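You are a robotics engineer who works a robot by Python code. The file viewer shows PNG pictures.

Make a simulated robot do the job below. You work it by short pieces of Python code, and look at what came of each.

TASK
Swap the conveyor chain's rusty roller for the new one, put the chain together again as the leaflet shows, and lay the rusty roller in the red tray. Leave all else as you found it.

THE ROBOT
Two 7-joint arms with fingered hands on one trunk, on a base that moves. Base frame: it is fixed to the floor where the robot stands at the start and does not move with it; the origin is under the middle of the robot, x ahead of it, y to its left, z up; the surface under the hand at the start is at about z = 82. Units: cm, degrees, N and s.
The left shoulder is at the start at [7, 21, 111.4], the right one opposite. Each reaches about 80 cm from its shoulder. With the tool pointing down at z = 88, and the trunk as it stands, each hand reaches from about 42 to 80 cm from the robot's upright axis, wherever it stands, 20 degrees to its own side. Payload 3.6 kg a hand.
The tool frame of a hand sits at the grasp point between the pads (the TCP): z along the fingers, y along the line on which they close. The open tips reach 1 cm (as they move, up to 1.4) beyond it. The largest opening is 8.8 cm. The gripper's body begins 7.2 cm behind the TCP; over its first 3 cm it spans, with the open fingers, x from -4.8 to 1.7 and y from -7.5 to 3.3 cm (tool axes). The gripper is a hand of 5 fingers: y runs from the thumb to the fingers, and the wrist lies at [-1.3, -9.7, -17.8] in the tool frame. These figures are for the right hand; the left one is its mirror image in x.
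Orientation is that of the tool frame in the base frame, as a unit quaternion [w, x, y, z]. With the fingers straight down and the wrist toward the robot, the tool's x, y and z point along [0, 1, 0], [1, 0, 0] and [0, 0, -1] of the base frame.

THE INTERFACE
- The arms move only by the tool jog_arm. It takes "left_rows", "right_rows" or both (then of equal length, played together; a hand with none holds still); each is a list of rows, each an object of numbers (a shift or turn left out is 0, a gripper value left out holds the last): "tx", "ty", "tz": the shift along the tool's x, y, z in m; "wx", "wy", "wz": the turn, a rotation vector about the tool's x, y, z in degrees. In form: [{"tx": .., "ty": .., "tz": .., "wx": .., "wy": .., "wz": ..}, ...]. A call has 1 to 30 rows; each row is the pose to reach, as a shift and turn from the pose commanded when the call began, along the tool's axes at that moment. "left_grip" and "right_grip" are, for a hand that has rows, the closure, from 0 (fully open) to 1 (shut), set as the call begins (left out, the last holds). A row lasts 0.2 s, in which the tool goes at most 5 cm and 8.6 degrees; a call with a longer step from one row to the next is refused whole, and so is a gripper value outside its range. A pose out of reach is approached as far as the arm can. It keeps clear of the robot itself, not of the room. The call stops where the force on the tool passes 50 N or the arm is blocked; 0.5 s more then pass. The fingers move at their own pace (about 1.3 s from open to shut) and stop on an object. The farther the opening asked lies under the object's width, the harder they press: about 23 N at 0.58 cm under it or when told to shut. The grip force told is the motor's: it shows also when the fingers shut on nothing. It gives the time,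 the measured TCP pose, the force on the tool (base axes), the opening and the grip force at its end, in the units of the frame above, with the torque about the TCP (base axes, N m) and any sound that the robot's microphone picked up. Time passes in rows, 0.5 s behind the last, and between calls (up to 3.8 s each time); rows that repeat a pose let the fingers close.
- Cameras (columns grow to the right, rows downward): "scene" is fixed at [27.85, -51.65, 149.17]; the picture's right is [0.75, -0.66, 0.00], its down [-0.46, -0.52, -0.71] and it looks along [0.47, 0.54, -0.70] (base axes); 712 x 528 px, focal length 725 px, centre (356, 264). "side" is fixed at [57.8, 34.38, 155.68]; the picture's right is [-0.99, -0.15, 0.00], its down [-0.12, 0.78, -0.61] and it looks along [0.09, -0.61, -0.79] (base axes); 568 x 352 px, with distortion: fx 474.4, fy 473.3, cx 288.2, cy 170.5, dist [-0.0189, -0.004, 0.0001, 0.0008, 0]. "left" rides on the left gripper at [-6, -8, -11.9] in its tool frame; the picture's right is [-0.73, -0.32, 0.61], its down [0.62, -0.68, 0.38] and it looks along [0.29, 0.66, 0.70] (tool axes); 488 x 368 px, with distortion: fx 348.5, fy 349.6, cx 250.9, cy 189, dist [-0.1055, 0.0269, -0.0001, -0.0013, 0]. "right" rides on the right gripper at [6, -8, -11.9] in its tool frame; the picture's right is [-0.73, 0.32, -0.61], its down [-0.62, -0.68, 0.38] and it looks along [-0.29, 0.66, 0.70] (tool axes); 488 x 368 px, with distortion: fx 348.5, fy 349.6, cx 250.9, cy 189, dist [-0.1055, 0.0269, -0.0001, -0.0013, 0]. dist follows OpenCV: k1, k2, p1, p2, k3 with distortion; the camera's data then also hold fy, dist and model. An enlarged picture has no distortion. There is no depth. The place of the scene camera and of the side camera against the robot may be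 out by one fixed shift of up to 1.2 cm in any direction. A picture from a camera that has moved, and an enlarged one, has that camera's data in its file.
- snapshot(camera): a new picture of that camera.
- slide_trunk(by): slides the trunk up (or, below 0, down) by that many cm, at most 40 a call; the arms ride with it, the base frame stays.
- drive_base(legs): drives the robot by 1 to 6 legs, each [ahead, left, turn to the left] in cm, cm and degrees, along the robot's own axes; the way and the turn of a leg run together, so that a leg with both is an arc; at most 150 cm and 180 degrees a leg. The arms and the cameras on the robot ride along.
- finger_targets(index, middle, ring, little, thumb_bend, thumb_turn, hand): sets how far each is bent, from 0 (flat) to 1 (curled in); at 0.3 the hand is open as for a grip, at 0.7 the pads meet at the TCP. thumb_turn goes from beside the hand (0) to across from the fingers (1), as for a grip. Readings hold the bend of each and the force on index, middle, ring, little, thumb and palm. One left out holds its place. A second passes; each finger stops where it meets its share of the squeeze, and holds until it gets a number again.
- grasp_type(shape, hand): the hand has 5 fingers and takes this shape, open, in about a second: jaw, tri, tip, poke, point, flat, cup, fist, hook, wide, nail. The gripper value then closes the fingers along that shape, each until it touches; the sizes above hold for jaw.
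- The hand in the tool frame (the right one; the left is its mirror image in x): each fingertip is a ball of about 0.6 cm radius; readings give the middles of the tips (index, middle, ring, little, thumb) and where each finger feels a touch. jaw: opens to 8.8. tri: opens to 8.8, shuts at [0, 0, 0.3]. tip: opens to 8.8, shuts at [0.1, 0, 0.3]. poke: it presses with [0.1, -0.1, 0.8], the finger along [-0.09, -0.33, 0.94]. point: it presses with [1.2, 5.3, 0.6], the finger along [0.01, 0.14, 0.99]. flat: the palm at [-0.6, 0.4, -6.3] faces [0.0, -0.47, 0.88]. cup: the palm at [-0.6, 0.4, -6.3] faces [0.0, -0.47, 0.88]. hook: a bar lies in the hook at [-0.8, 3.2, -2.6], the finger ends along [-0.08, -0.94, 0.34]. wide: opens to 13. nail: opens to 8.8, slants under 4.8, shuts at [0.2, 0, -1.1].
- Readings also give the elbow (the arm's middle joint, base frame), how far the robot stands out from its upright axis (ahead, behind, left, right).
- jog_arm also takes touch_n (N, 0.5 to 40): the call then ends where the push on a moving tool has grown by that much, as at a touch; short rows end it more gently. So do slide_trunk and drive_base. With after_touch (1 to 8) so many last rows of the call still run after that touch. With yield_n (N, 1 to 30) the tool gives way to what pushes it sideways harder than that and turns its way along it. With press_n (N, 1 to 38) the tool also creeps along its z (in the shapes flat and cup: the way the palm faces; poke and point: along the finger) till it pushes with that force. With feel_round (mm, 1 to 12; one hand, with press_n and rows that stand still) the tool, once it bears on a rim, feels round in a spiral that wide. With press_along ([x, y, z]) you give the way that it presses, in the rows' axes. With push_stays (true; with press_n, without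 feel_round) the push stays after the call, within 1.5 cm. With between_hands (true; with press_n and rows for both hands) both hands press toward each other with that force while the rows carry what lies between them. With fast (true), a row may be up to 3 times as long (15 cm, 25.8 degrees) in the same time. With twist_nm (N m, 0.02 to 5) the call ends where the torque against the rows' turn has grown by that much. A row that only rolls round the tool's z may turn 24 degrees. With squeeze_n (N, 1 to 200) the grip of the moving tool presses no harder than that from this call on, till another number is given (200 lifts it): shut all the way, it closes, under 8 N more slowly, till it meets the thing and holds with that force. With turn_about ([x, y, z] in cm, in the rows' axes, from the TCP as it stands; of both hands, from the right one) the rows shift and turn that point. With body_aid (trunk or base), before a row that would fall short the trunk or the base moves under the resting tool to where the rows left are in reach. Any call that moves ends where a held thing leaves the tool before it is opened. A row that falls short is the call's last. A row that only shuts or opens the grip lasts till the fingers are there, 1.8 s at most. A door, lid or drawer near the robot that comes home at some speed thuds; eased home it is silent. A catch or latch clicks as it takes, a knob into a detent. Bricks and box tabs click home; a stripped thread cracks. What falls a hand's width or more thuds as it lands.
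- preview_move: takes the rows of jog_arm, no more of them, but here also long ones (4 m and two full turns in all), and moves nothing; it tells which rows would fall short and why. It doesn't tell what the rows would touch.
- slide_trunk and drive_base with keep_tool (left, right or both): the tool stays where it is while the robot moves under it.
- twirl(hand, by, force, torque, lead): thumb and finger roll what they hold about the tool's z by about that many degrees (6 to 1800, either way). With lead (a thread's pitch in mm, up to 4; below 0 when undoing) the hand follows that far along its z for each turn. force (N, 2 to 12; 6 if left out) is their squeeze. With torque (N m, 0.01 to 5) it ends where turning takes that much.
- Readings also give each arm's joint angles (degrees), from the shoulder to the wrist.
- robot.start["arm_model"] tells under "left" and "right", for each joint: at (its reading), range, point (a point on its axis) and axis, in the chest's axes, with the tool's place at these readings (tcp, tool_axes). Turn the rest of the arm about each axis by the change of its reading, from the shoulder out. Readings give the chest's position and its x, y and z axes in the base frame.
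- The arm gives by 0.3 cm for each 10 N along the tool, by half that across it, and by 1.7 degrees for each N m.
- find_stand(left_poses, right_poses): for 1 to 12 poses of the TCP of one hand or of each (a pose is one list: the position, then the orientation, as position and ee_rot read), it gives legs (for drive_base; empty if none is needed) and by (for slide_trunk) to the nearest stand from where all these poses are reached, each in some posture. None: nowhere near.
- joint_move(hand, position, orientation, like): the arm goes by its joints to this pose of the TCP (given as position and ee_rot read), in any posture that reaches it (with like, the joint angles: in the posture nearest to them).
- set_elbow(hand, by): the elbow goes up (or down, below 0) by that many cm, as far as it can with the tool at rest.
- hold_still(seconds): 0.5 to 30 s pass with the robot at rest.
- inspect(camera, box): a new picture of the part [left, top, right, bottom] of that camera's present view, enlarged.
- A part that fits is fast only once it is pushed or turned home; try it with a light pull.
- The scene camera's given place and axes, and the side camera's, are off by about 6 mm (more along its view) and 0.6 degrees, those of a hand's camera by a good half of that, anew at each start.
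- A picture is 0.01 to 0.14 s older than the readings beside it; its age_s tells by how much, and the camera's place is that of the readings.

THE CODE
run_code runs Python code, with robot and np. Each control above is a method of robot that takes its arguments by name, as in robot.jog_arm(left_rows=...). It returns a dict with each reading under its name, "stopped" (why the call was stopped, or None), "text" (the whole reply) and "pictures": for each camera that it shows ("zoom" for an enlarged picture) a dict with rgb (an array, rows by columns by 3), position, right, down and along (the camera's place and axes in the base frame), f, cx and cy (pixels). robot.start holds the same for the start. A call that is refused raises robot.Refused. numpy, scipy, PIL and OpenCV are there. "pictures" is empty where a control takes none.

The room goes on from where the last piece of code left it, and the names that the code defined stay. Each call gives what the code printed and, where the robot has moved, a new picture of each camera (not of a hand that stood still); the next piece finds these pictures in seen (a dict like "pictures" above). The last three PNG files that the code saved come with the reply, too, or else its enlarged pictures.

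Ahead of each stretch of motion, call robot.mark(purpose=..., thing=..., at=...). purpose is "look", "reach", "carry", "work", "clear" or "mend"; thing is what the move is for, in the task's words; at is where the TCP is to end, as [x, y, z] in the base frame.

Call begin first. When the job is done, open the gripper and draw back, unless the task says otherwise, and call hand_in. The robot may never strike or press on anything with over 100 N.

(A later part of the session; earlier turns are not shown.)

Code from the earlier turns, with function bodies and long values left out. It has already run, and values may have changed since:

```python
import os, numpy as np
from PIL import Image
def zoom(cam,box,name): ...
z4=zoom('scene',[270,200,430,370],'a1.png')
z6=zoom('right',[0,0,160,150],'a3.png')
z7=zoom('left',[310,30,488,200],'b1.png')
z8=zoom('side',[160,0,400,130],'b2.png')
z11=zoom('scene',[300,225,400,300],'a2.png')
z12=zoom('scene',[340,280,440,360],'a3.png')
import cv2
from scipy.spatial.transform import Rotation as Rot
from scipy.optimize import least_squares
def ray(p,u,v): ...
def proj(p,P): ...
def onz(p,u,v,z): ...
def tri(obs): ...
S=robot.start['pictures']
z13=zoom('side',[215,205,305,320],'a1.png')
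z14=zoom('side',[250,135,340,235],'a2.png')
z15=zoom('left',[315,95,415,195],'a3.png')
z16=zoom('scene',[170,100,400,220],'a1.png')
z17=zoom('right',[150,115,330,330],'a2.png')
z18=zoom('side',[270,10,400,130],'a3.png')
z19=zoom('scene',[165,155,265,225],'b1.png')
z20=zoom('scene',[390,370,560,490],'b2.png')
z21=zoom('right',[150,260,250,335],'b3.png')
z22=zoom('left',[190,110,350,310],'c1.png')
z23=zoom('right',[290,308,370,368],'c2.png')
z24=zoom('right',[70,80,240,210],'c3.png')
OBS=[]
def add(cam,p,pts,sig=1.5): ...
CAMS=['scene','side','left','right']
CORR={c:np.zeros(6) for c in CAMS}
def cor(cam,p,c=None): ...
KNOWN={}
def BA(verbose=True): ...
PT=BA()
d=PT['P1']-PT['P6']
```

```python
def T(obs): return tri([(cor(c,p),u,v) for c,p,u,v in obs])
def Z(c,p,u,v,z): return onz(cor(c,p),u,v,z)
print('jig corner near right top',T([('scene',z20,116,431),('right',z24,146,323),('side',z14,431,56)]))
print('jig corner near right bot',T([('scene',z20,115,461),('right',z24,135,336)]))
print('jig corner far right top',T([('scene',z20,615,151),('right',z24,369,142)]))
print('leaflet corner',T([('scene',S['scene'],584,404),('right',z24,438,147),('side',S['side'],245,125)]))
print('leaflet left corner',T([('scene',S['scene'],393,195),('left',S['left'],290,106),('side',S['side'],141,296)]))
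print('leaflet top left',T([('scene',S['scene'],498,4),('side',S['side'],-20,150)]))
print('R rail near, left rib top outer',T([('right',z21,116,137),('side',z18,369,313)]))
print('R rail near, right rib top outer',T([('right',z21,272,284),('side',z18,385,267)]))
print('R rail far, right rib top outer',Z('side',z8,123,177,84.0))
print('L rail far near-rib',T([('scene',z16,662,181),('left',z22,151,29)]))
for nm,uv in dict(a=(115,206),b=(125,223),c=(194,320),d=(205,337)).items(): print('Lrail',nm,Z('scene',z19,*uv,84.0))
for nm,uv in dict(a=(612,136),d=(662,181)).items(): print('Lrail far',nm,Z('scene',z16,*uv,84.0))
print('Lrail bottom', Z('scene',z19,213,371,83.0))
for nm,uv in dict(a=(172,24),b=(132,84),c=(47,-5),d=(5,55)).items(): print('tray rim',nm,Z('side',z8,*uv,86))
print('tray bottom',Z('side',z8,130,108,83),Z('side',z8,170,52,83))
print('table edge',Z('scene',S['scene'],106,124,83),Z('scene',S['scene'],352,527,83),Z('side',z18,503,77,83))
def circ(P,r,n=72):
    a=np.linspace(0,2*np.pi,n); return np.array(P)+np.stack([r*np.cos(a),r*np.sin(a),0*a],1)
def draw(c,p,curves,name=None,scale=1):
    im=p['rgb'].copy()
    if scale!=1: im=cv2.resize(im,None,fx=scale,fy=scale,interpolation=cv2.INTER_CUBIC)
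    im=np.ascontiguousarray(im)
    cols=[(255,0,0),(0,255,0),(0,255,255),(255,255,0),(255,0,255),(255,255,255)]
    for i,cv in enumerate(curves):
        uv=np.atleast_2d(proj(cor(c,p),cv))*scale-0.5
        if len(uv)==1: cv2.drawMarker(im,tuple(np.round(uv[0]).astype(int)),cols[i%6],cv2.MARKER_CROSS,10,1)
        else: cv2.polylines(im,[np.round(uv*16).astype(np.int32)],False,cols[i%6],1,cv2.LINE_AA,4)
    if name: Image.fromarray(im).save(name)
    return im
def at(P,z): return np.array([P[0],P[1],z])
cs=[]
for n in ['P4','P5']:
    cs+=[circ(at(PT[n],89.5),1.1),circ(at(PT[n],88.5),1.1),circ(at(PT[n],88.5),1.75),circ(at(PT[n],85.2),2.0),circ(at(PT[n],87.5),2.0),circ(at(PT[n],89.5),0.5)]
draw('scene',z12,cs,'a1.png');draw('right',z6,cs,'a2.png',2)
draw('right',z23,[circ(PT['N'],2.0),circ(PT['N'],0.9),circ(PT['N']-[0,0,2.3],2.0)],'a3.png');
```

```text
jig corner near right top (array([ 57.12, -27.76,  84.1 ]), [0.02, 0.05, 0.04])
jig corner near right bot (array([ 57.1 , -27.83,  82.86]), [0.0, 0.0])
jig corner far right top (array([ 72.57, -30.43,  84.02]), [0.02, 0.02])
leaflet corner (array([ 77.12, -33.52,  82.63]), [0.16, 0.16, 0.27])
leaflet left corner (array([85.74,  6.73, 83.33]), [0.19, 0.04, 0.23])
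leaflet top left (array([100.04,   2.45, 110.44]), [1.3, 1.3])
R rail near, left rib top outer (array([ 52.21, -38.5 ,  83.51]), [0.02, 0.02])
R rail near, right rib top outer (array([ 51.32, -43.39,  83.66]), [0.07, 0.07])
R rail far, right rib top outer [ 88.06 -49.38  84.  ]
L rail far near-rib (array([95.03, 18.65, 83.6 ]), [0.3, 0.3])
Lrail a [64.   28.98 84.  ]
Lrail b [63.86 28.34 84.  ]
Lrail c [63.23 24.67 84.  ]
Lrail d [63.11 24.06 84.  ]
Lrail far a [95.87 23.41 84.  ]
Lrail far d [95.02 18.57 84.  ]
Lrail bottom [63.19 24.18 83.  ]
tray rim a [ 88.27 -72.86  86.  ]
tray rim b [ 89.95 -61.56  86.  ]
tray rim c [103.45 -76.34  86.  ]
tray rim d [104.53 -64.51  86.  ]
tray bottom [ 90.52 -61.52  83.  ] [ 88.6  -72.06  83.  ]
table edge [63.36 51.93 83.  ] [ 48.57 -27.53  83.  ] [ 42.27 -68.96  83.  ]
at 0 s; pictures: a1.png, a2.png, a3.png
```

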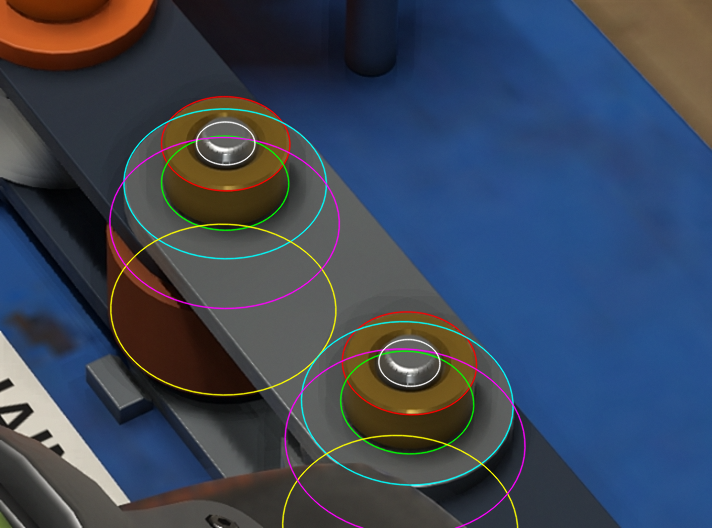

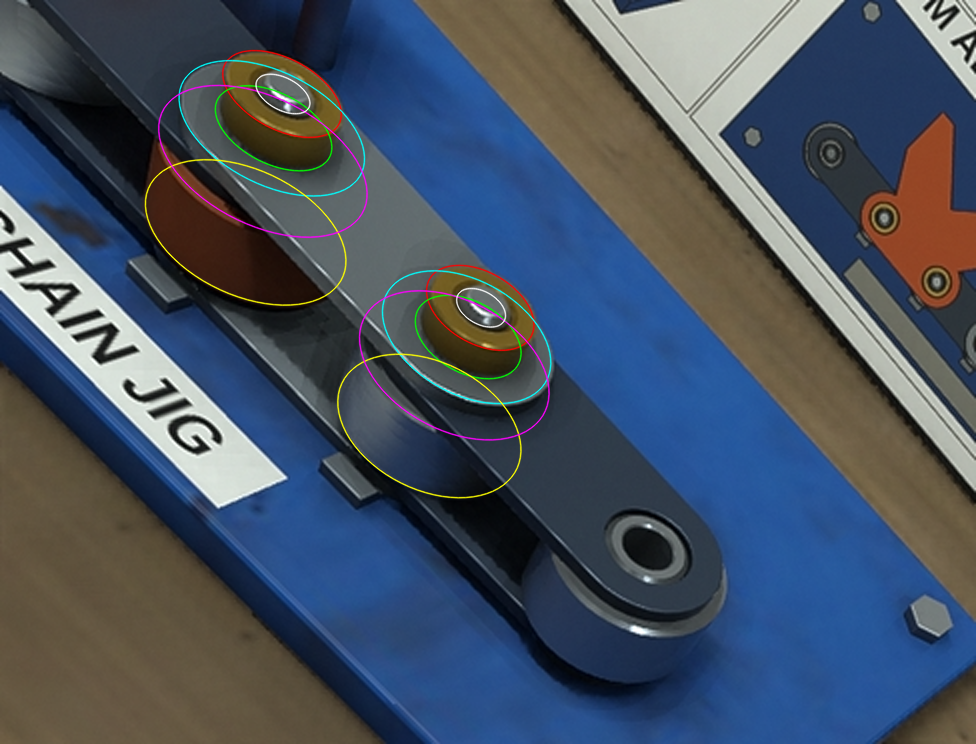

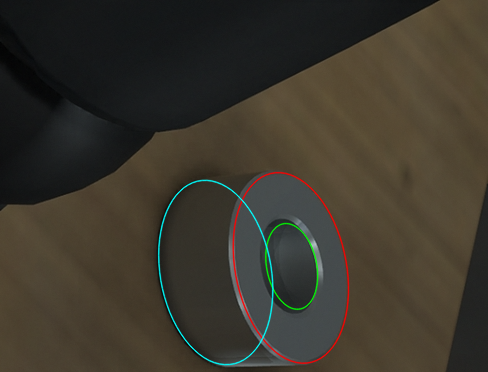

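```python
HEAD=-10.03
def Rdown(yaw):
    y=np.array([np.cos(np.radians(yaw)),np.sin(np.radians(yaw)),0]); z=np.array([0,0,-1.]); return np.array([np.cross(y,z),y,z]).T
def q_of(R):
    q=Rot.from_matrix(R).as_quat(); return [float(q[3]),float(q[0]),float(q[1]),float(q[2])]
def R_of(q): return Rot.from_quat([q[1],q[2],q[3],q[0]]).as_matrix()
def pose(P,yaw=HEAD): return [float(v) for v in P]+q_of(Rdown(yaw))
LAST=robot.start
def cur(h,r=None):
    r=LAST if r is None else r
    return np.array(r[h+'_position']),R_of(r[h+'_ee_rot'])
def row(p0,R0,p,R):
    t=R0.T@(np.array(p)-p0)/100; w=np.degrees(Rot.from_matrix(R0.T@R).as_rotvec())
    return dict(tx=float(t[0]),ty=float(t[1]),tz=float(t[2]),wx=float(w[0]),wy=float(w[1]),wz=float(w[2]))
def prev(h,L):
    p0,R0=cur(h)
    r=robot.preview_move(**{h+'_rows':[row(p0,R0,p,Rdown(y)) for p,y in L]}); print(r['text'])
M34=(PT['P3']+PT['P4'])/2
prev('left',[(at(PT['P2'],93),HEAD),(at(PT['P2'],89),HEAD),(at(PT['P3'],89),HEAD),(at(M34,88),HEAD),(at(M34,95),HEAD),([70,25,92],HEAD),([70,25,84],HEAD)])
prev('right',[(at(PT['P5'],93),HEAD),(at(PT['P5'],89),HEAD),(at(PT['P4'],86.5),HEAD),(at(PT['P4'],95),HEAD),([60,-42,84],HEAD),([60,-42,92],HEAD),([56.8,-63,90],HEAD),([56.8,-63,84.5],HEAD)])
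print(robot.find_stand(right_poses=[pose([95,-68,85],-25),pose([95,-68,92],-25)])['text'])
print(robot.find_stand(right_poses=[pose([56.8,-63,84.5]),pose(at(PT['P4'],86.5))],left_poses=[pose(at(M34,88)),pose([70,25,84])])['text'])
def tips(h,r=None):
    r=LAST if r is None else r
    p,R=cur(h,r); return p+np.array(r[h+'_fingertips'])@R.T
def ball(c,p,P,r=0.6):
    q=cor(c,p); d=P-q['position']; d/=np.linalg.norm(d); a=np.cross(d,[0,0,1]); a/=np.linalg.norm(a); b=np.cross(d,a)
    t=np.linspace(0,2*np.pi,40); return P+r*(np.outer(np.cos(t),a)+np.outer(np.sin(t),b))
zz=zoom('scene',[70,70,210,175],'x.png'); zz2=zoom('scene',[285,385,485,520],'x.png')
draw('scene',zz,[ball('scene',zz,P) for P in tips('left')],'a1.png')
draw('scene',zz2,[ball('scene',zz2,P) for P in tips('right')],'a2.png')
draw('right',z17,[ball('right',z17,P) for P in tips('right')],'a3.png',2);
```

```text
every row is in reach
left fingertips at the last pose, as now bent (base frame): [[74.6, 23.8, 83.9], [75.0, 25.2, 83.8], [75.2, 26.6, 84.1], [75.2, 27.9, 85.7], [65.0, 26.0, 83.9]]
right hand would fall short: row 1, 2, 3, 4, 5, 8 (row 1: joint 1, 2 at its end (1 is at the shoulder); short by 1.7 cm and 1.0 degrees; another posture of the arm reaches the last pose; with body_aid the robot looks for a place from which the rows are in reach)
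right fingertips at the last pose, as now bent (base frame): [[61.5, -63.2, 84.4], [61.4, -64.6, 84.3], [61.2, -66.0, 84.6], [60.7, -67.2, 86.2], [51.7, -62.0, 84.5]]
legs: [[37.5, -22.5, 0.0]]
by: 0.0
legs: [[15.0, -7.5, 0.0]]
by: 0.0
x.png {'position': array([ 27.85, -51.65, 149.17]), 'right': array([ 0.75, -0.66,  0.  ]), 'down': array([-0.46, -0.52, -0.71]), 'along': array([ 0.47,  0.54, -0.7 ]), 'f': 3647.4, 'cx': 1442.2, 'cy': 975.5, 'age_s': 0.101} (528, 712, 3)
x.png {'position': array([ 27.85, -51.65, 149.17]), 'right': array([ 0.75, -0.66,  0.  ]), 'down': array([-0.46, -0.52, -0.71]), 'along': array([ 0.47,  0.54, -0.7 ]), 'f': 2582.2, 'cx': 252.8, 'cy': -407.1, 'age_s': 0.101} (528, 712, 3)
at 0 s; pictures: scene, side, a1.png, a2.png, a3.png
```

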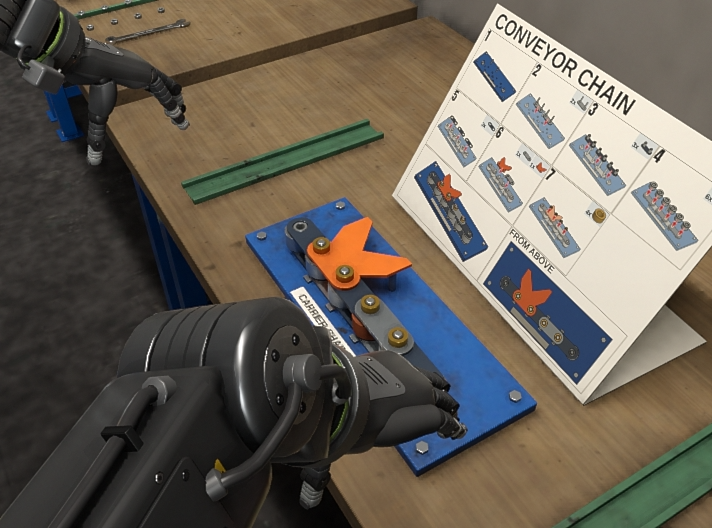

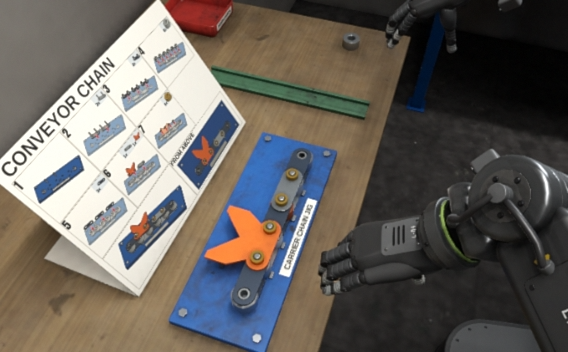

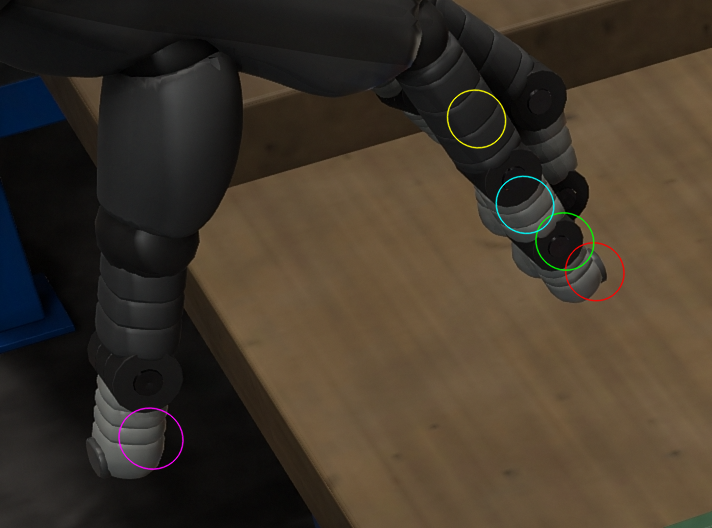

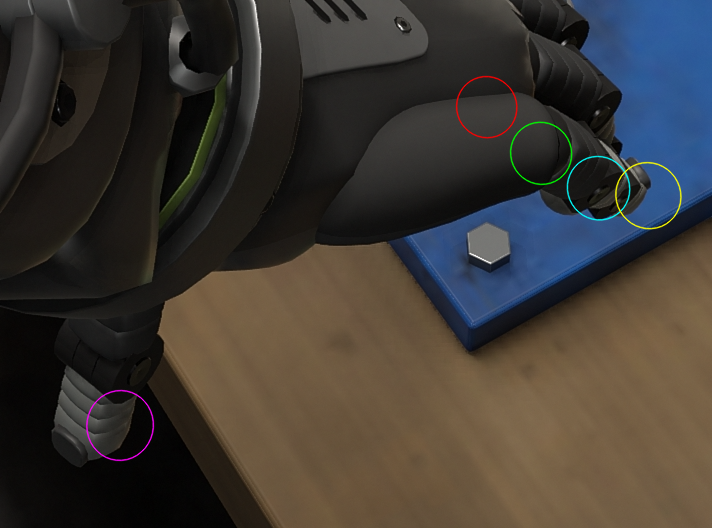

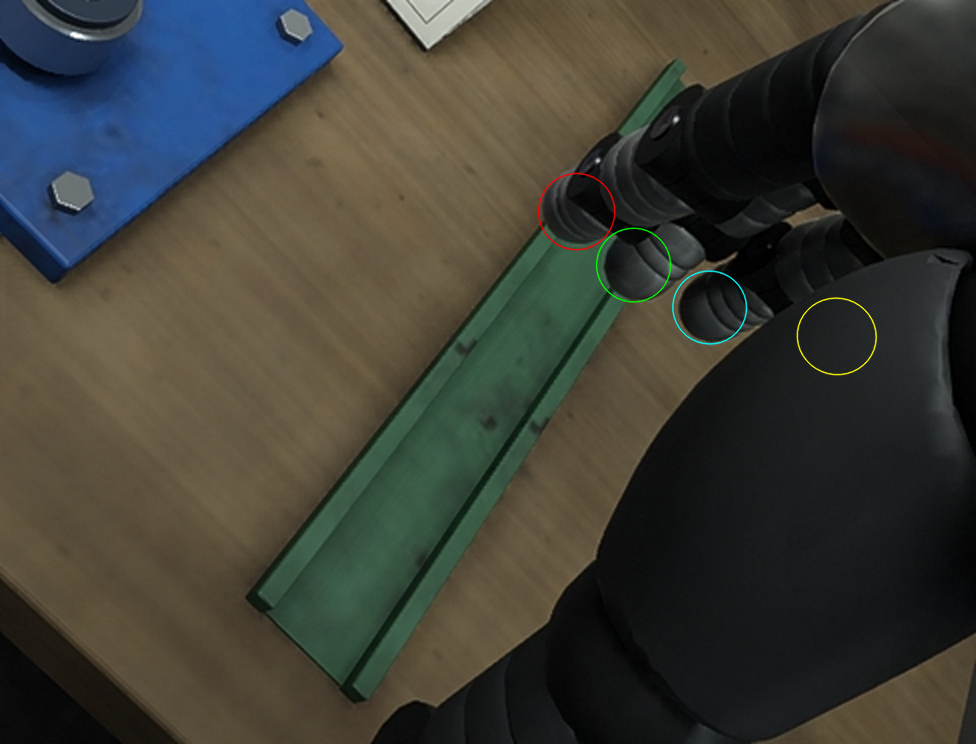

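```python
AM=robot.start['arm_model']
def chest(r=None):
    r=LAST if r is None else r
    return np.array(r['chest position']),np.array(r['chest axes']).T
def fk(h,q,ch=None,pts=False):
    m=AM[h]; R=np.eye(3); t=np.zeros(3); J=[]
    for a,p,q0,qi in zip(m['axis'],m['point'],m['at'],q):
        a=np.array(a)/np.linalg.norm(a); p=np.array(p); J.append(R@p+t)
        Ri=Rot.from_rotvec(a*np.radians(qi-q0)).as_matrix()
        t=t+R@(p-Ri@p); R=R@Ri
    cp,cR=chest() if ch is None else ch
    P=cp+cR@(R@np.array(m['tcp'])+t); RR=cR@R@np.array(m['tool_axes']).T
    return (P,RR,[cp+cR@j for j in J]) if pts else (P,RR)
def ik(h,P,R,q0,ch=None,w=0.002,qref=None):
    rg=np.array(AM[h]['range']); qref=q0 if qref is None else qref
    def f(q):
        p,r=fk(h,q,ch); return np.concatenate([p-P,30*Rot.from_matrix(R.T@r).as_rotvec(),w*(q-qref)])
    s=least_squares(f,np.clip(q0,rg[:,0]+.1,rg[:,1]-.1),bounds=(rg[:,0],rg[:,1]))
    return s.x,np.linalg.norm(s.fun[:6])
for h in ['left','right']: print(fk(h,LAST[h+'_joint angles'])[0],LAST[h+'_position'])
ql=np.array(LAST['left_joint angles'])
for nm,P,y in [('P2',at(PT['P2'],89),HEAD),('M34',at(M34,88),HEAD),('M34up',at(M34,95),HEAD),('rail',[70,25,84],HEAD)]:
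    q,e=ik('left',np.array(P),Rdown(y),ql); print('L',nm,q.round(0),round(e,2),fk('left',q,pts=True)[2][3])
rng=np.random.default_rng(0); rg=np.array(AM['right']['range'])
for nm,P,y in [('P4',at(PT['P4'],86.5),HEAD),('N',[56.8,-63,84.5],HEAD),('N',[56.8,-63,84.5],-35)]:
    sol=[]
    for i in range(25):
        q,e=ik('right',np.array(P),Rdown(y),rng.uniform(rg[:,0],rg[:,1]),w=0.0005)
        if e<0.1: sol.append(q)
    for q in sorted(sol,key=lambda q:q[0]): print('R',nm,y,q.round(0),fk('right',q,pts=True)[2][3])
zs1=zoom('side',[375,0,475,62],'x.png'); zs2=zoom('side',[305,240,405,302],'x.png')
draw('side',zs1,[ball('side',zs1,P) for P in tips('right')],'a1.png',1.5)
draw('side',zs2,[ball('side',zs2,P) for P in tips('left')],'a2.png',1.5)
draw('left',z22,[ball('left',z22,P) for P in tips('left')],'a3.png',2);
```

```text
[ 51.99   9.53 107.3 ] [52.27, 9.39, 107.14]
[ 45.56 -33.19 106.64] [45.92, -33.36, 106.56]
L P2 [  92.   10. -103.   61.   69.  -53.   53.] 0.0 [ 37.71  23.4  111.69]
L M34 [  90.   -4. -104.   51.   68.  -55.   56.] 0.0 [ 37.4   16.08 110.72]
L M34up [  97.   -3. -100.   52.   73.  -61.   53.] 0.0 [ 37.33  16.52 114.35]
L rail [ 84.  36. -99.  59.  80. -41.  20.] 0.0 [ 33.44  36.49 108.26]
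R P4 -10.03 [ 44. -23.  11.  77. -30. -81.   4.] [28.79 -9.57 92.91]
R P4 -10.03 [ 44. -23.  11.  77. -30. -81.   4.] [28.79 -9.57 92.91]
R P4 -10.03 [ 63.  21. -60.  77.  30. -81.  55.] [ 34.05 -29.75  99.5 ]
R P4 -10.03 [ 69.  24. -70.  77.  37. -78.  61.] [ 34.65 -30.85 101.99]
R P4 -10.03 [  72.   24.  -75.   77. -140.   76. -117.] [ 34.91 -31.21 103.22]
R P4 -10.03 [  93.   24. -109.   77. -121.   60. -103.] [ 36.15 -30.97 112.11]
R P4 -10.03 [  98.   22. -116.   77. -117.   56. -100.] [ 36.28 -30.26 114.  ]
R P4 -10.03 [ 108.   15. -136.   77.   76.  -44.   86.] [ 36.28 -26.88 118.97]
R P4 -10.03 [ 113.    9. -147.   77.   83.  -36.   88.] [ 36.03 -24.21 121.18]
R N -10.03 [  54.   38.   32.   38. -164.   71.  140.] [ 27.44 -40.97  99.8 ]
R N -10.03 [ 65.  63. -63.  38. -87.  49. 158.] [ 22.42 -47.13 105.78]
R N -10.03 [ 66.  63. -65.  38.  94. -49. -22.] [ 22.41 -47.16 105.9 ]
R N -10.03 [ 68.  63. -69.  38. -83.  48. 158.] [ 22.44 -47.22 106.26]
R N -10.03 [ 72.  64. -78.  38. 102. -46. -22.] [ 22.49 -47.31 106.95]
R N -10.03 [ 73.  64. -81.  38. 104. -45. -23.] [ 22.52 -47.33 107.16]
R N -10.03 [ 81.  27.  98.  38. 126.  63. 113.] [ 32.65 -37.48 106.81]
R N -10.03 [  84.   64. -105.   38.  120.  -40.  -25.] [ 22.99 -47.28 108.97]
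R N -10.03 [ 91.  30. 123.  38.  99.  53. 108.] [ 32.26 -38.66 110.47]
R N -10.03 [ 92.  31. 125.  38. -84. -52. -72.] [ 32.15 -38.83 110.78]
R N -10.03 [ 93.  31. 126.  38. -85. -52. -72.] [ 32.1  -38.91 110.9 ]
R N -10.03 [ 95.  32. 132.  38.  89.  50. 108.] [ 31.77 -39.36 111.52]
R N -10.03 [ 97.  34. 138.  38.  81.  47. 108.] [ 31.33 -39.94 112.17]
R N -10.03 [ 100.   58. -147.   38.  -22.   34.  142.] [ 24.76 -46.22 111.94]
R N -10.03 [100.  37. 147.  38.  69.  43. 110.] [ 30.57 -40.83 112.92]
R N -35 [ 43.  48.  -1.  52.  29. -66.   8.] [ 23.22 -43.68  98.2 ]
R N -35 [ 43.  52. -10.  52.  36. -64.  12.] [ 22.44 -44.8   99.27]
R N -35 [ 44.  40.  14.  52.  17. -69.   0.] [ 24.95 -41.46  96.88]
R N -35 [ 44.  40.  14.  52.  17. -69.   0.] [ 24.95 -41.46  96.88]
R N -35 [ 48.  33.  28.  52.   4. -71.  -8.] [ 27.1  -38.99  96.45]
R N -35 [ 48.  33.  29.  52.   3. -71.  -8.] [ 27.16 -38.92  96.45]
R N -35 [ 48.  32.  30.  52.   2. -71.  -9.] [ 27.38 -38.68  96.47]
R N -35 [ 54.  25.  46.  52. -14. -70. -19.] [ 29.99 -36.04  97.4 ]
R N -35 [ 60.  65. -57.  52.  63. -51.  24.] [ 21.06 -47.71 104.96]
R N -35 [ 66.  18.  69.  52. -36. -64. -32.] [ 33.19 -33.35 100.84]
R N -35 [ 68.  18.  73.  52. 141.  63. 146.] [ 33.57 -33.12 101.52]
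R N -35 [ 80.  17.  94.  52. 122.  54. 137.] [ 35.07 -32.58 106.13]
R N -35 [ 93.  20. 119.  52.  97.  40. 130.] [ 34.89 -34.12 111.64]
R N -35 [ 94.  21. 120.  52.  96.  40. 130.] [ 34.85 -34.2  111.79]
R N -35 [ 101.   62. -135.   52.   99.  -32.   29.] [ 23.1 -47.3 112.5]
R N -35 [ 106.   60. -147.   52.  -72.   29. -153.] [ 23.9  -46.71 113.7 ]
R N -35 [106.  31. 147.  52.  59.  24. 136.] [ 32.17 -38.19 116.05]
x.png {'position': array([ 57.8 ,  34.38, 155.68]), 'right': array([-0.99, -0.15,  0.  ]), 'down': array([-0.12,  0.78, -0.61]), 'along': array([ 0.09, -0.61, -0.79]), 'f': 2647.3, 'cx': -482.3, 'cy': 958.7, 'age_s': 0.099} (351, 568, 3)
x.png {'position': array([ 57.8 ,  34.38, 155.68]), 'right': array([-0.99, -0.15,  0.  ]), 'down': array([-0.12,  0.78, -0.61]), 'along': array([ 0.09, -0.61, -0.79]), 'f': 2668.7, 'cx': -92.4, 'cy': -392.2, 'age_s': 0.099} (351, 568, 3)
at 0 s; pictures: a1.png, a2.png, a3.png
```

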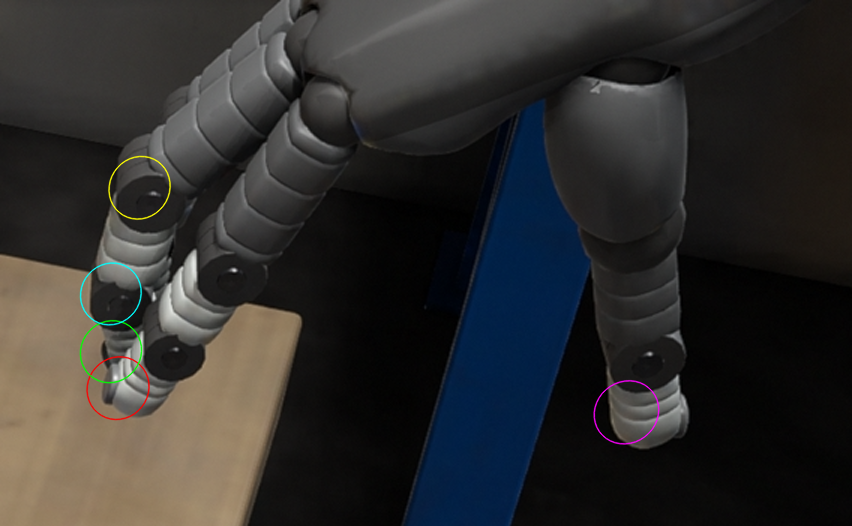

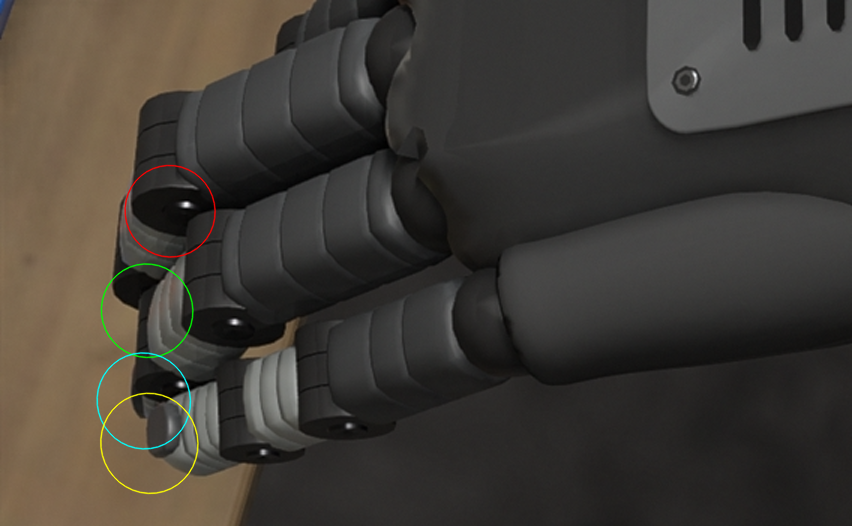

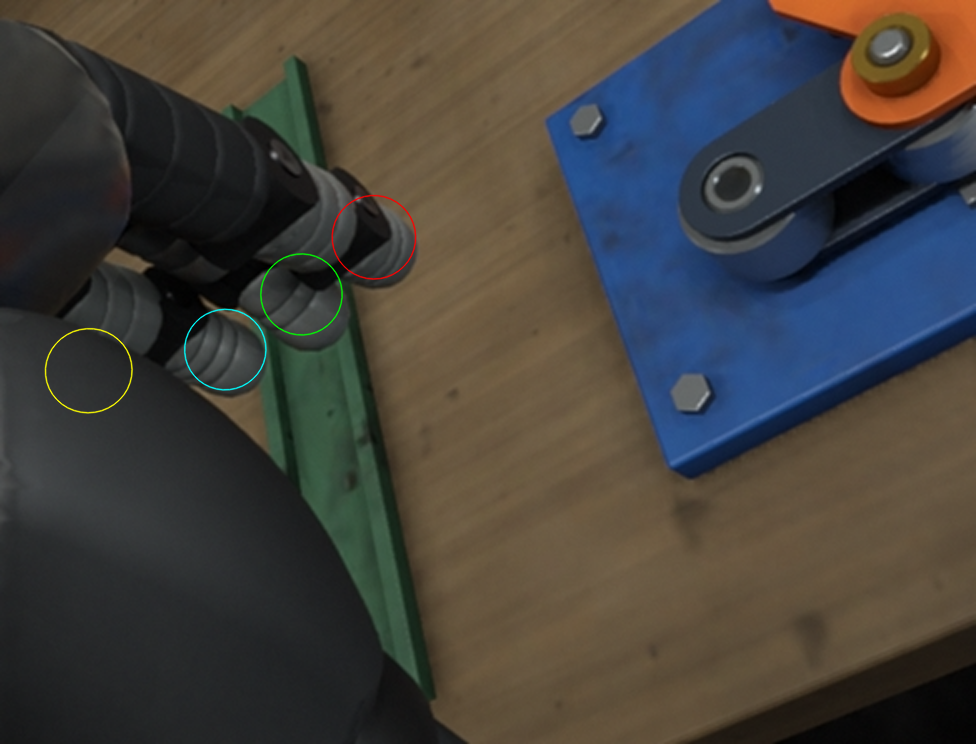

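```python
tl=tips('left'); tr=tips('right')
for i in range(5): KNOWN[f'tl0_{i}']=tl[i]; KNOWN[f'tr0_{i}']=tr[i]
add('scene',zz,{'tl0_4':(131,446),'tl0_0':(576,274)},4)
add('scene',zz2,{'tr0_4':(96,432)},4)
add('side',zs1,{'tr0_4':(430,277),'tr0_0':(91,258)},3)
add('left',z22,{'tl0_0':(187.5,123),'tl0_1':(152.5,153.5),'tl0_2':(113,177)},2.5)
add('right',z17,{'tr0_0':(289,104),'tr0_1':(319,132.5),'tr0_2':(356.5,154)},2.5)
PT=BA()
d=PT['P1']-PT['P6']; print('pitch',np.linalg.norm(d[:2])/5,'heading',np.degrees(np.arctan2(-d[0],d[1])))
print('jig corner near right top',T([('scene',z20,116,431),('right',z24,146,323),('side',z14,431,56)]))
print('jig corner near right bot',T([('scene',z20,115,461),('right',z24,135,336)]))
print('R rail near, left rib top outer',T([('right',z21,116,137),('side',z18,369,313)]))
print('R rail near, right rib top outer',T([('right',z21,272,284),('side',z18,385,267)]))
```

```text
scene [ 1.13 -0.12 -0.74  0.1  -0.69  0.06]
side [-0.09 -0.68  0.45  0.03 -0.04 -0.3 ]
left [-0.01 -0.12  0.36  0.06 -0.09  0.24]
right [-0.1  -0.04  0.09  0.15  0.09  0.2 ]
B1 [66.04 10.98 84.43]
B2 [78.13  8.83 84.43]
B3 [ 59.39 -26.44  84.43]
B4 [ 71.46 -28.58  84.43]
N [ 57.16 -63.34  84.91]
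Ol1 [69.61  0.34 88.29]
Ol2 [72.68  1.56 88.29]
Ol3 [76.28  0.9  88.29]
Ol4 [76.01 -0.22 88.29]
Onotch [71.44 -3.44 88.29]
Or1 [68.42 -6.39 88.29]
Or2 [70.82 -8.55 88.31]
Or3 [74.41 -9.18 88.29]
Or4 [74.64 -8.03 88.3 ]
P1 [68.83  5.79 87.78]
P2 [67.83  0.12 89.53]
P3 [66.83 -5.54 89.54]
P4 [ 65.83 -11.18  89.54]
P5 [ 64.82 -16.84  89.54]
P6 [ 63.82 -22.52  87.78]
rms 0.3572325359992364
pitch 5.749451036476845 heading -10.02365910725215
jig corner near right top (array([ 57.42, -27.84,  83.89]), [0.03, 0.04, 0.03])
jig corner near right bot (array([ 57.4 , -27.89,  82.62]), [0.01, 0.01])
R rail near, left rib top outer (array([ 52.48, -38.61,  83.28]), [0.02, 0.02])
R rail near, right rib top outer (array([ 51.59, -43.52,  83.4 ]), [0.03, 0.03])
at 0 s; pictures: none, as the robot has not moved
```

```python
from scipy.spatial.transform import Slerp
from scipy.ndimage import gaussian_filter1d
LOG=[]
def show(r,hs=('left','right')):
    print('t',r['time'],'stopped',r['stopped'])
    for h in hs:
        p,R=cur(h,r); yaw=np.degrees(np.arctan2(R[1,1],R[0,1]))
        print(h,'p',p,'yaw %.2f'%yaw,'zax',(R[:,2]*57.3)[:2],'F',r[h+'_contact_force'],'M',r[h+'_moment'],'w',r[h+'_gripper_width'],'gf',r[h+'_grasp_force'])
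        print('   tips',r[h+'_fingertips'],'ff',r[h+'_finger forces'],'q',r[h+'_joint angles'])
    for l in r['text'].split('\n'):
        k=l.split(':')[0]
        if k not in robot.start and l.strip(): print('   >',l)
def upd(r):
    global LAST
    LAST=r; LOG.append({k:v for k,v in r.items() if k!='pictures'}); return r
def plan(h,wps,R1=None,v=18,rnd=1.5,nmin=2,n=None,start=None,rfrac=(0,1)):
    """smooth rows through the waypoints, corners rounded, eased at both ends"""
    p0,R0=cur(h) if start is None else start
    R1=R0 if R1 is None else R1
    W=np.array([p0]+[np.array(w,float) for w in wps]); s=np.r_[0,np.cumsum(np.linalg.norm(np.diff(W,axis=0),axis=1)+1e-6)]
    N=400; ss=np.linspace(0,s[-1],N); C=np.stack([np.interp(ss,s,W[:,i]) for i in range(3)],1)
    if len(wps)>1 and rnd>0:
        sg=rnd/(s[-1]/N); pad=min(N-1,int(4*sg)+1)
        E=np.vstack([2*C[0]-C[pad:0:-1],C,2*C[-1]-C[-2:-pad-2:-1]]); C=gaussian_filter1d(E,sg,axis=0,mode='nearest')[pad:pad+N]
        C[0]=W[0]; C[-1]=W[-1]
    s2=np.r_[0,np.cumsum(np.linalg.norm(np.diff(C,axis=0),axis=1)+1e-9)]
    ang=np.degrees(Rot.from_matrix(R0.T@R1).magnitude())
    if n is None: n=int(max(nmin,np.ceil(1.5*s2[-1]/(v*0.2)),np.ceil(1.5*ang/7/(rfrac[1]-rfrac[0]))))
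    sl=Slerp([0,1],Rot.from_matrix([R0,R1])); rows=[]
    for i in range(1,n+1):
        t=i/n; u=t*t*(3-2*t)
        p=np.array([np.interp(u*s2[-1],s2,C[:,k]) for k in range(3)])
        rows.append(row(p0,R0,p,sl(np.clip((u-rfrac[0])/(rfrac[1]-rfrac[0]),0,1)).as_matrix()))
    return rows
def G(w): return float(np.clip(1-w/8.8,0,1))
def jog(h,rows,grip=None,quiet=False,**kw):
    a={h+'_rows':rows}
    if grip is not None: a[h+'_grip']=grip
    r=upd(robot.jog_arm(**a,**kw))
    if not quiet: show(r,[h])
    return r
def mark(purpose,thing,P): robot.mark(purpose=purpose,thing=thing,at=[round(float(v),1) for v in P])
RC=Rdown(HEAD)
tgt=at(PT['P2'],93.0)
mark('reach','left collar of the orange plate',at(PT['P2'],88.6+0.9))
show(upd(robot.grasp_type(shape='tip',hand='left')),['left'])
r=jog('left',plan('left',[tgt+[-2,1,3],tgt],RC),grip=G(3.8))
```

```text
t 0.9 stopped None
left p [ 52.3    9.38 107.19] yaw 0.16 zax [-0.16  0.16] F [-0.2, 1.0, -0.1] M [0.0, 0.03, 0.0] w 8.71 gf 0.0
   tips [[-0.11, 4.93, 0.19], [0.84, -0.26, -3.47], [2.1, -0.69, -4.15], [3.07, -0.66, -4.72], [-0.02, -5.0, 0.16]] ff [0.0, 0.1, 0.0, 0.0, 0.0, 0.1] q [116.4, 37.6, -96.3, 109.6, 77.6, -81.0, 73.5]
t 3.6 stopped None
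left p [67.74  0.09 93.13] yaw -10.23 zax [ 0.07 -0.09] F [0.4, -0.4, 0.3] M [-0.01, -0.01, -0.04] w 3.48 gf 0.0
   tips [[-0.03, 2.49, 0.47], [0.78, -0.43, -3.99], [2.09, -0.59, -4.58], [2.95, -0.63, -5.2], [0.04, -2.62, 0.28]] ff [0.0, 0.0, 0.1, 0.1, 0.0, 0.0] q [97.3, 10.3, -104.7, 62.7, 74.1, -54.9, 51.4]
   > left joints allow a turn about the tool's z of: [60.0, -60.0]
at 4 s; pictures: scene, left, side
```

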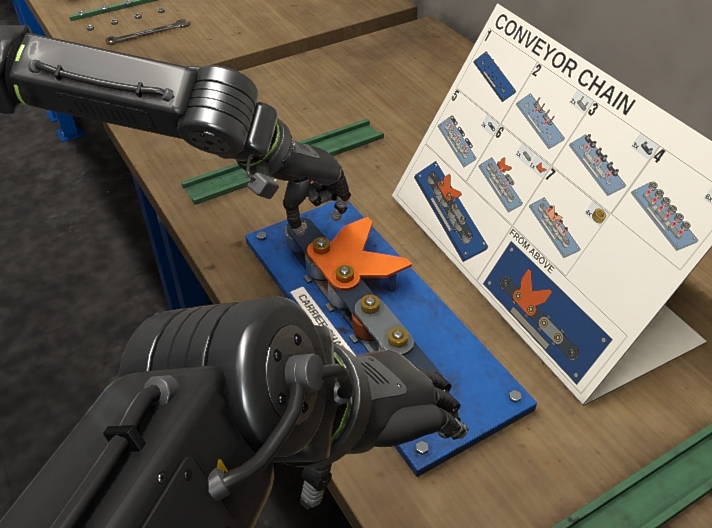

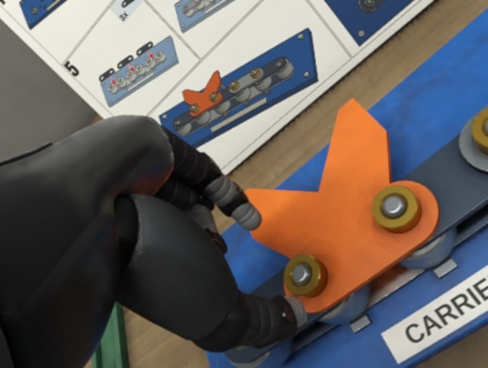

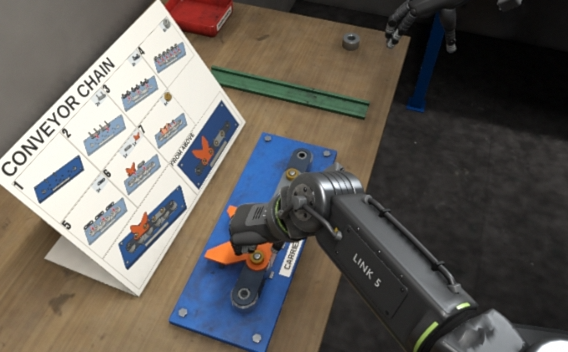

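```python
def zm(cam,box): return robot.inspect(camera=cam,box=[int(b) for b in box])['pictures']['zoom']
def zat(cam,P,half):
    p=seen[cam] if cam in seen else S[cam]
    u,v=proj(cor(cam,p),P); H,W=p['rgb'].shape[:2]; hw=half; hh=half*H/W
    u=np.clip(u,hw,W-hw); v=np.clip(v,hh,H-hh)
    return zm(cam,[u-hw,v-hh,u+hw,v+hh])
y1=zm('left',[220,160,440,330]); y2=zat('scene',at(PT['P2'],91),60)
def collar(P,ztop=None):
    zt=PT['P2'][2]-0.23 if ztop is None else ztop
    return [circ(at(P,zt),1.1),circ(at(P,zt-0.95),1.1)]
cs=collar(PT['P2'])+collar(PT['P3'])+[PT['P2'],PT['P3'],PT['Onotch']]
tl=tips('left')
draw('left',y1,cs+[ball('left',y1,tl[i]) for i in (0,4)],'a1.png',2)
draw('scene',y2,cs+[ball('scene',y2,tl[i]) for i in (0,4)],'a2.png',1.5);
y3=zm('left',[290,80,488,230]); draw('left',y3,[PT[n] for n in ['P3','P4','Or3','Or4','Or2','Onotch']],'a3.png',2);
```

```text
at 4 s; pictures: a1.png, a2.png, a3.png
```

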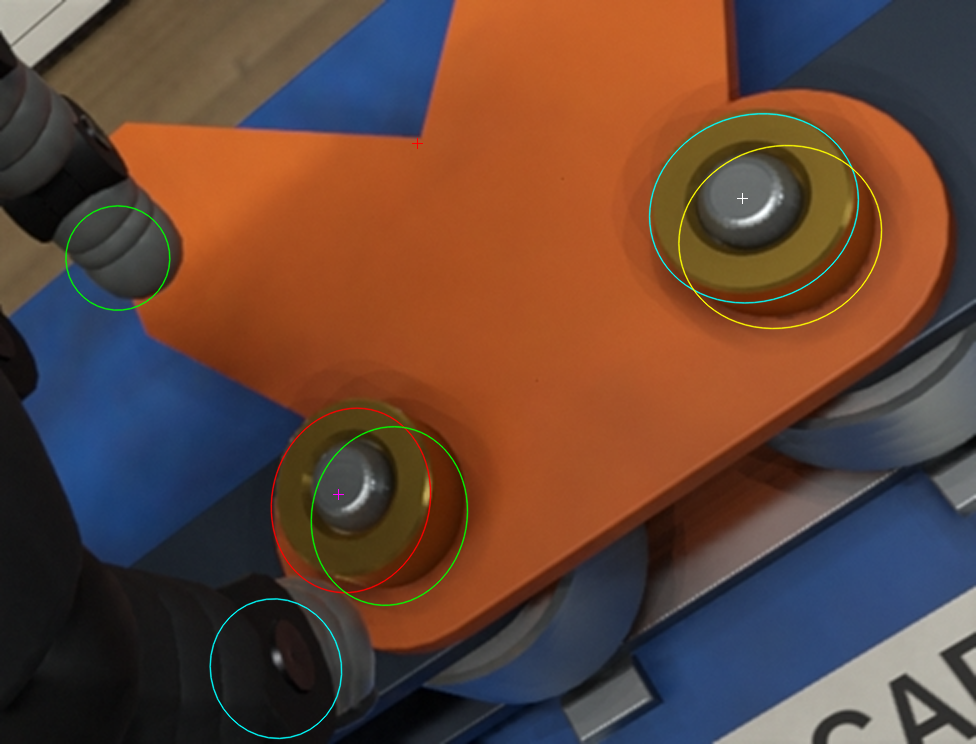

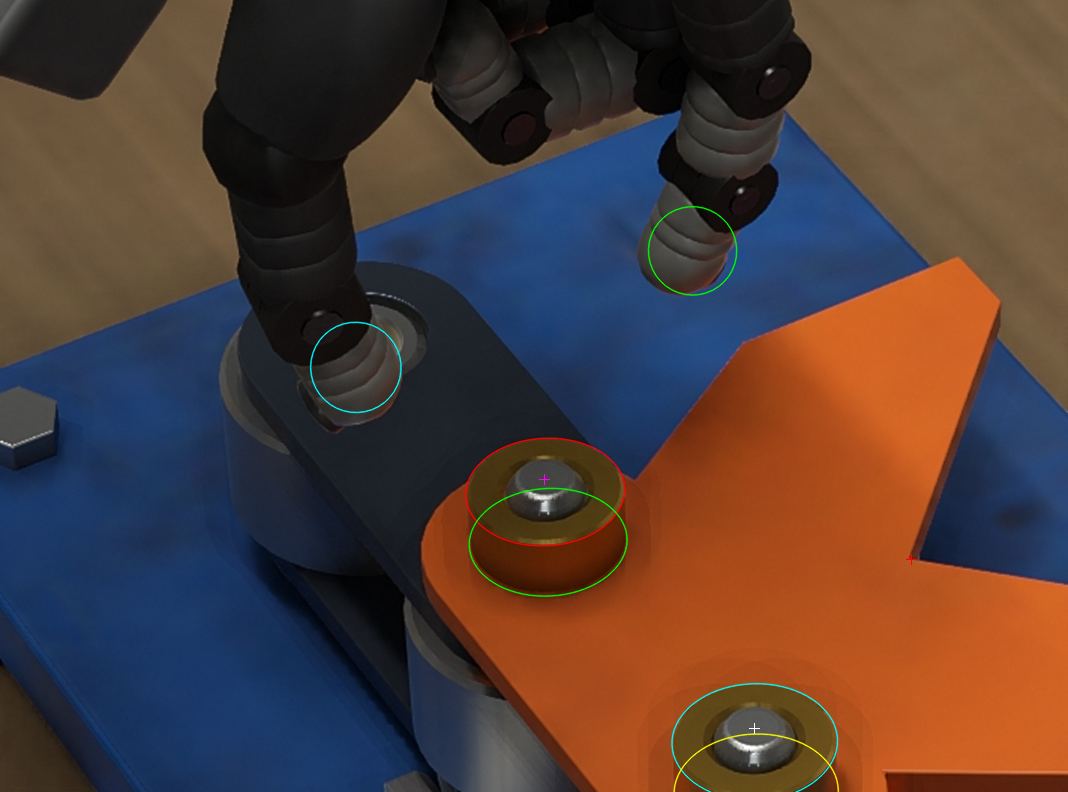

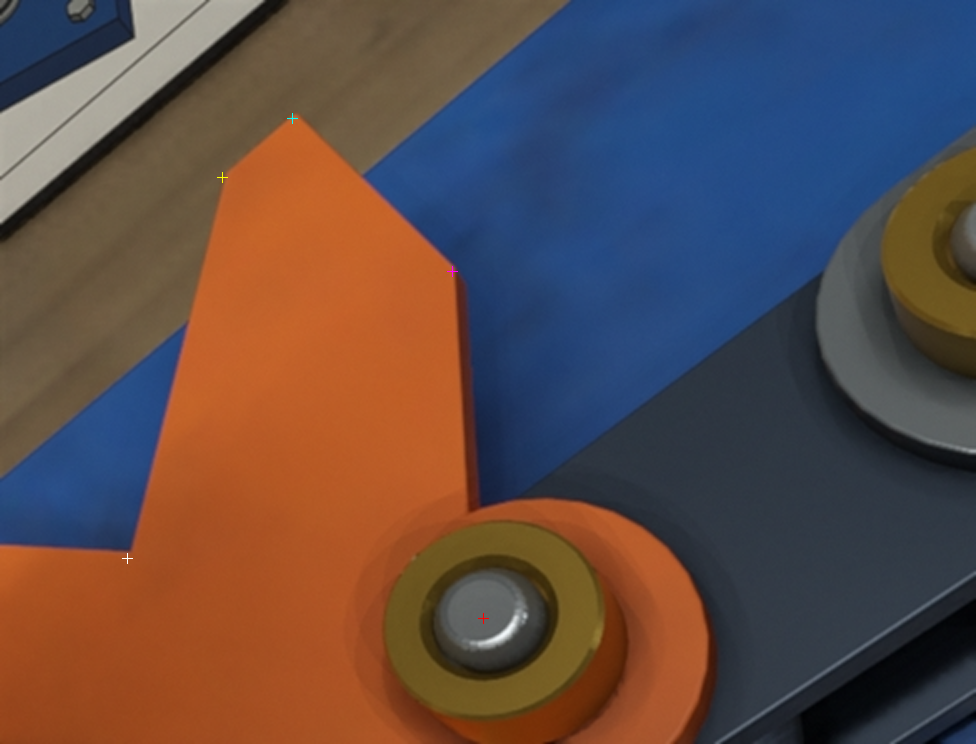

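```python
add('left',y1,{'P2':(341/2,481/2),'P3':(743/2,193/2),'Onotch':(421/2,136/2),'Ol1':(306/2,416/2),'Or1':(728/2,101/2),'Ol2':(147/2,334/2)},2)
add('left',y3,{'Or3':(296/2,114/2),'Or4':(227/2,174/2),'Or2':(456/2,268/2)},2)
PT=BA(False)
for n in ['P2','P3','P4','P5','Onotch']: print(n,PT[n])
print(CORR)
zp=PT['Onotch'][2]
tgt=at(PT['P2'],zp+1.5)
rows=plan('left',[tgt],RC,v=8)
r=jog('left',rows,grip=G(3.4))
p,R=cur('left')
r=jog('left',[row(p,R,at(PT['P2'],p[2]-0.1*i),RC) for i in range(1,9)],touch_n=1.5)
print(r['text'])
```

```text
P2 [67.86  0.05 89.51]
P3 [66.85 -5.62 89.52]
P4 [ 65.84 -11.27  89.52]
P5 [ 64.84 -16.92  89.52]
Onotch [71.46 -3.54 88.27]
{'scene': array([ 1.08, -0.24, -0.89, -0.01, -0.61,  0.08]), 'side': array([-0.01, -0.73,  0.5 ,  0.03, -0.09, -0.24]), 'left': array([-0.03, -0.08,  0.26,  0.13, -0.03,  0.19]), 'right': array([-0.11, -0.05,  0.14,  0.06,  0.15,  0.21])}
t 5.7 stopped None
left p [67.77  0.25 89.89] yaw -10.23 zax [ 0.07 -0.09] F [0.0, -0.3, 0.2] M [0.01, 0.01, -0.01] w 3.32 gf 0.0
   tips [[-0.01, 2.35, 0.38], [0.78, -0.43, -3.99], [2.09, -0.59, -4.58], [2.95, -0.63, -5.2], [-0.08, -2.38, 0.26]] ff [0.1, 0.0, 0.0, 0.0, 0.0, 0.1] q [94.0, 10.1, -105.5, 62.0, 71.1, -52.5, 52.9]
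   > left joints allow a turn about the tool's z of: [60.0, -50.0]
t 8.2 stopped stopped in row 8 (left hand): the force on the tool changed by as much as was asked; the commanded pose now lies on the row's line, as far along as the tool got
left p [68.    0.04 89.05] yaw -9.82 zax [ 0.07 -0.09] F [0.1, -0.7, 1.3] M [0.03, 0.01, 0.0] w 3.32 gf 0.0
   tips [[-0.01, 2.35, 0.38], [0.78, -0.43, -3.99], [2.09, -0.59, -4.58], [2.95, -0.63, -5.2], [-0.08, -2.38, 0.26]] ff [0.4, 0.0, 0.0, 0.0, 0.1, 0.0] q [94.3, 9.1, -107.6, 61.1, 72.1, -51.3, 54.0]
   > left_touch: [[-0.23, 2.54, 0.99], -, -, -, -]
   > left joints allow a turn about the tool's z of: [60.0, -50.0]
   > stopped in row 8 (left hand): the force on the tool changed by as much as was asked; the commanded pose now lies on the row's line, as far along as the tool got
time: 8.2
left_position: [68.0, 0.04, 89.05]
left_ee_rot: [0.001, 0.765, 0.644, 0.0]
left_contact_force: [0.1, -0.7, 1.3]
left_moment: [0.03, 0.01, 0.0]
left_gripper_width: 3.32
left_grasp_force: 0.0
left_shape: tip
left_bend: [0.54, 0.94, 0.95, 0.96, 0.56, 1.0]
left_finger forces: [0.4, 0.0, 0.0, 0.0, 0.1, 0.0]
left_fingertips: [[-0.01, 2.35, 0.38], [0.78, -0.43, -3.99], [2.09, -0.59, -4.58], [2.95, -0.63, -5.2], [-0.08, -2.38, 0.26]]
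left_touch: [[-0.23, 2.54, 0.99], -, -, -, -]
left_joint angles: [94.3, 9.1, -107.6, 61.1, 72.1, -51.3, 54.0]
left_elbow: [37.73, 23.28, 112.74]
right_position: [45.83, -33.27, 106.49]
right_ee_rot: [-0.001, 0.707, 0.707, 0.0]
right_contact_force: [0.8, -0.4, -0.6]
right_moment: [0.03, -0.02, -0.01]
right_gripper_width: 8.74
right_grasp_force: 0.1
right_shape: jaw
right_bend: [0.3, 0.3, 0.3, 0.3, 0.3, 0.97]
right_finger forces: [0.1, 0.0, 0.1, 0.0, 0.1, 0.1]
right_fingertips: [[0.52, 4.87, 0.18], [-0.88, 5.01, 0.36], [-2.31, 5.1, 0.02], [-3.65, 4.82, -1.58], [-0.06, -5.0, 0.07]]
right_joint angles: [0.1, 119.3, 9.6, 121.1, 96.5, -52.4, 41.0]
right_elbow: [9.8, -47.73, 126.96]
left joints allow a turn about the tool's z of: [60.0, -50.0]
trunk travel left (down, up): [-64.9, 29.1]
robot x, y, heading: [-0.24, -0.07, -0.1]
stands out: [72.0, 26.7, 30.5, 55.5]
chest position: [0.37, -0.14, 111.27]
chest axes: [[1.0, 0.0, -0.0028], [0.0, 1.0, 0.0012], [0.0028, -0.0012, 1.0]]
stopped in row 8 (left hand): the force on the tool changed by as much as was asked; the commanded pose now lies on the row's line, as far along as the tool got
at 8 s; pictures: scene, left, side
```

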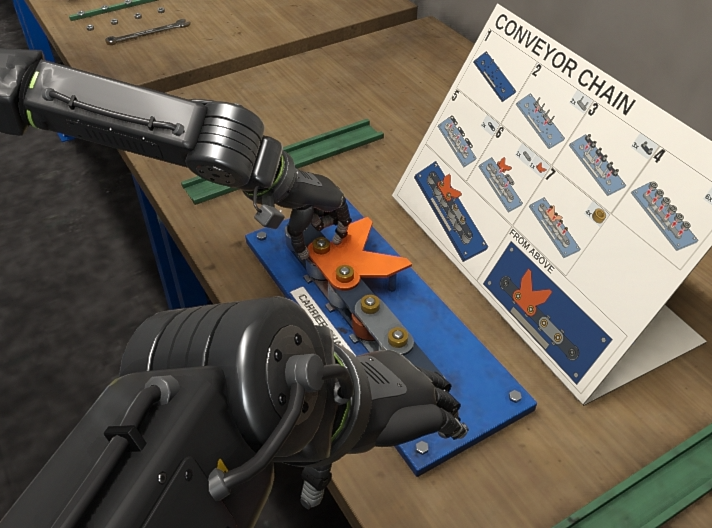

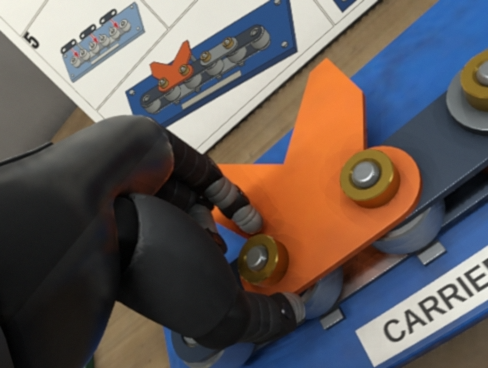

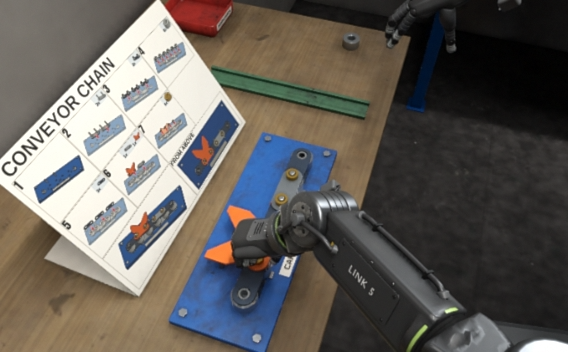

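```python
y4=zm('left',[200,185,360,345]); y5=zat('scene',at(PT['P2'],89),45)
tl=tips('left')
cs=collar(PT['P2'])+[PT['P2'],PT['P3'],PT['Onotch']]
draw('left',y4,cs+[ball('left',y4,tl[i]) for i in (0,4)],'a1.png',2)
draw('scene',y5,cs+[ball('scene',y5,tl[i]) for i in (0,4)],'a2.png',1.5);
for r in LOG: print(r['time'],r['left_position'],fk('left',r['left_joint angles'],chest(r))[0],r['right_position'],r['chest position'])
```

```text
0.9 [52.3, 9.38, 107.19] [ 52.01   9.54 107.32] [45.97, -33.37, 106.57] [0.24, -0.11, 111.38]
3.6 [67.74, 0.09, 93.13] [67.57  0.18 93.19] [45.97, -33.4, 106.57] [0.34, -0.14, 111.41]
5.7 [67.77, 0.25, 89.89] [67.67  0.36 89.95] [45.97, -33.39, 106.57] [0.34, -0.14, 111.41]
8.2 [68.0, 0.04, 89.05] [67.76  0.13 89.18] [45.83, -33.27, 106.49] [0.37, -0.14, 111.27]
at 8 s; pictures: a1.png, a2.png
```

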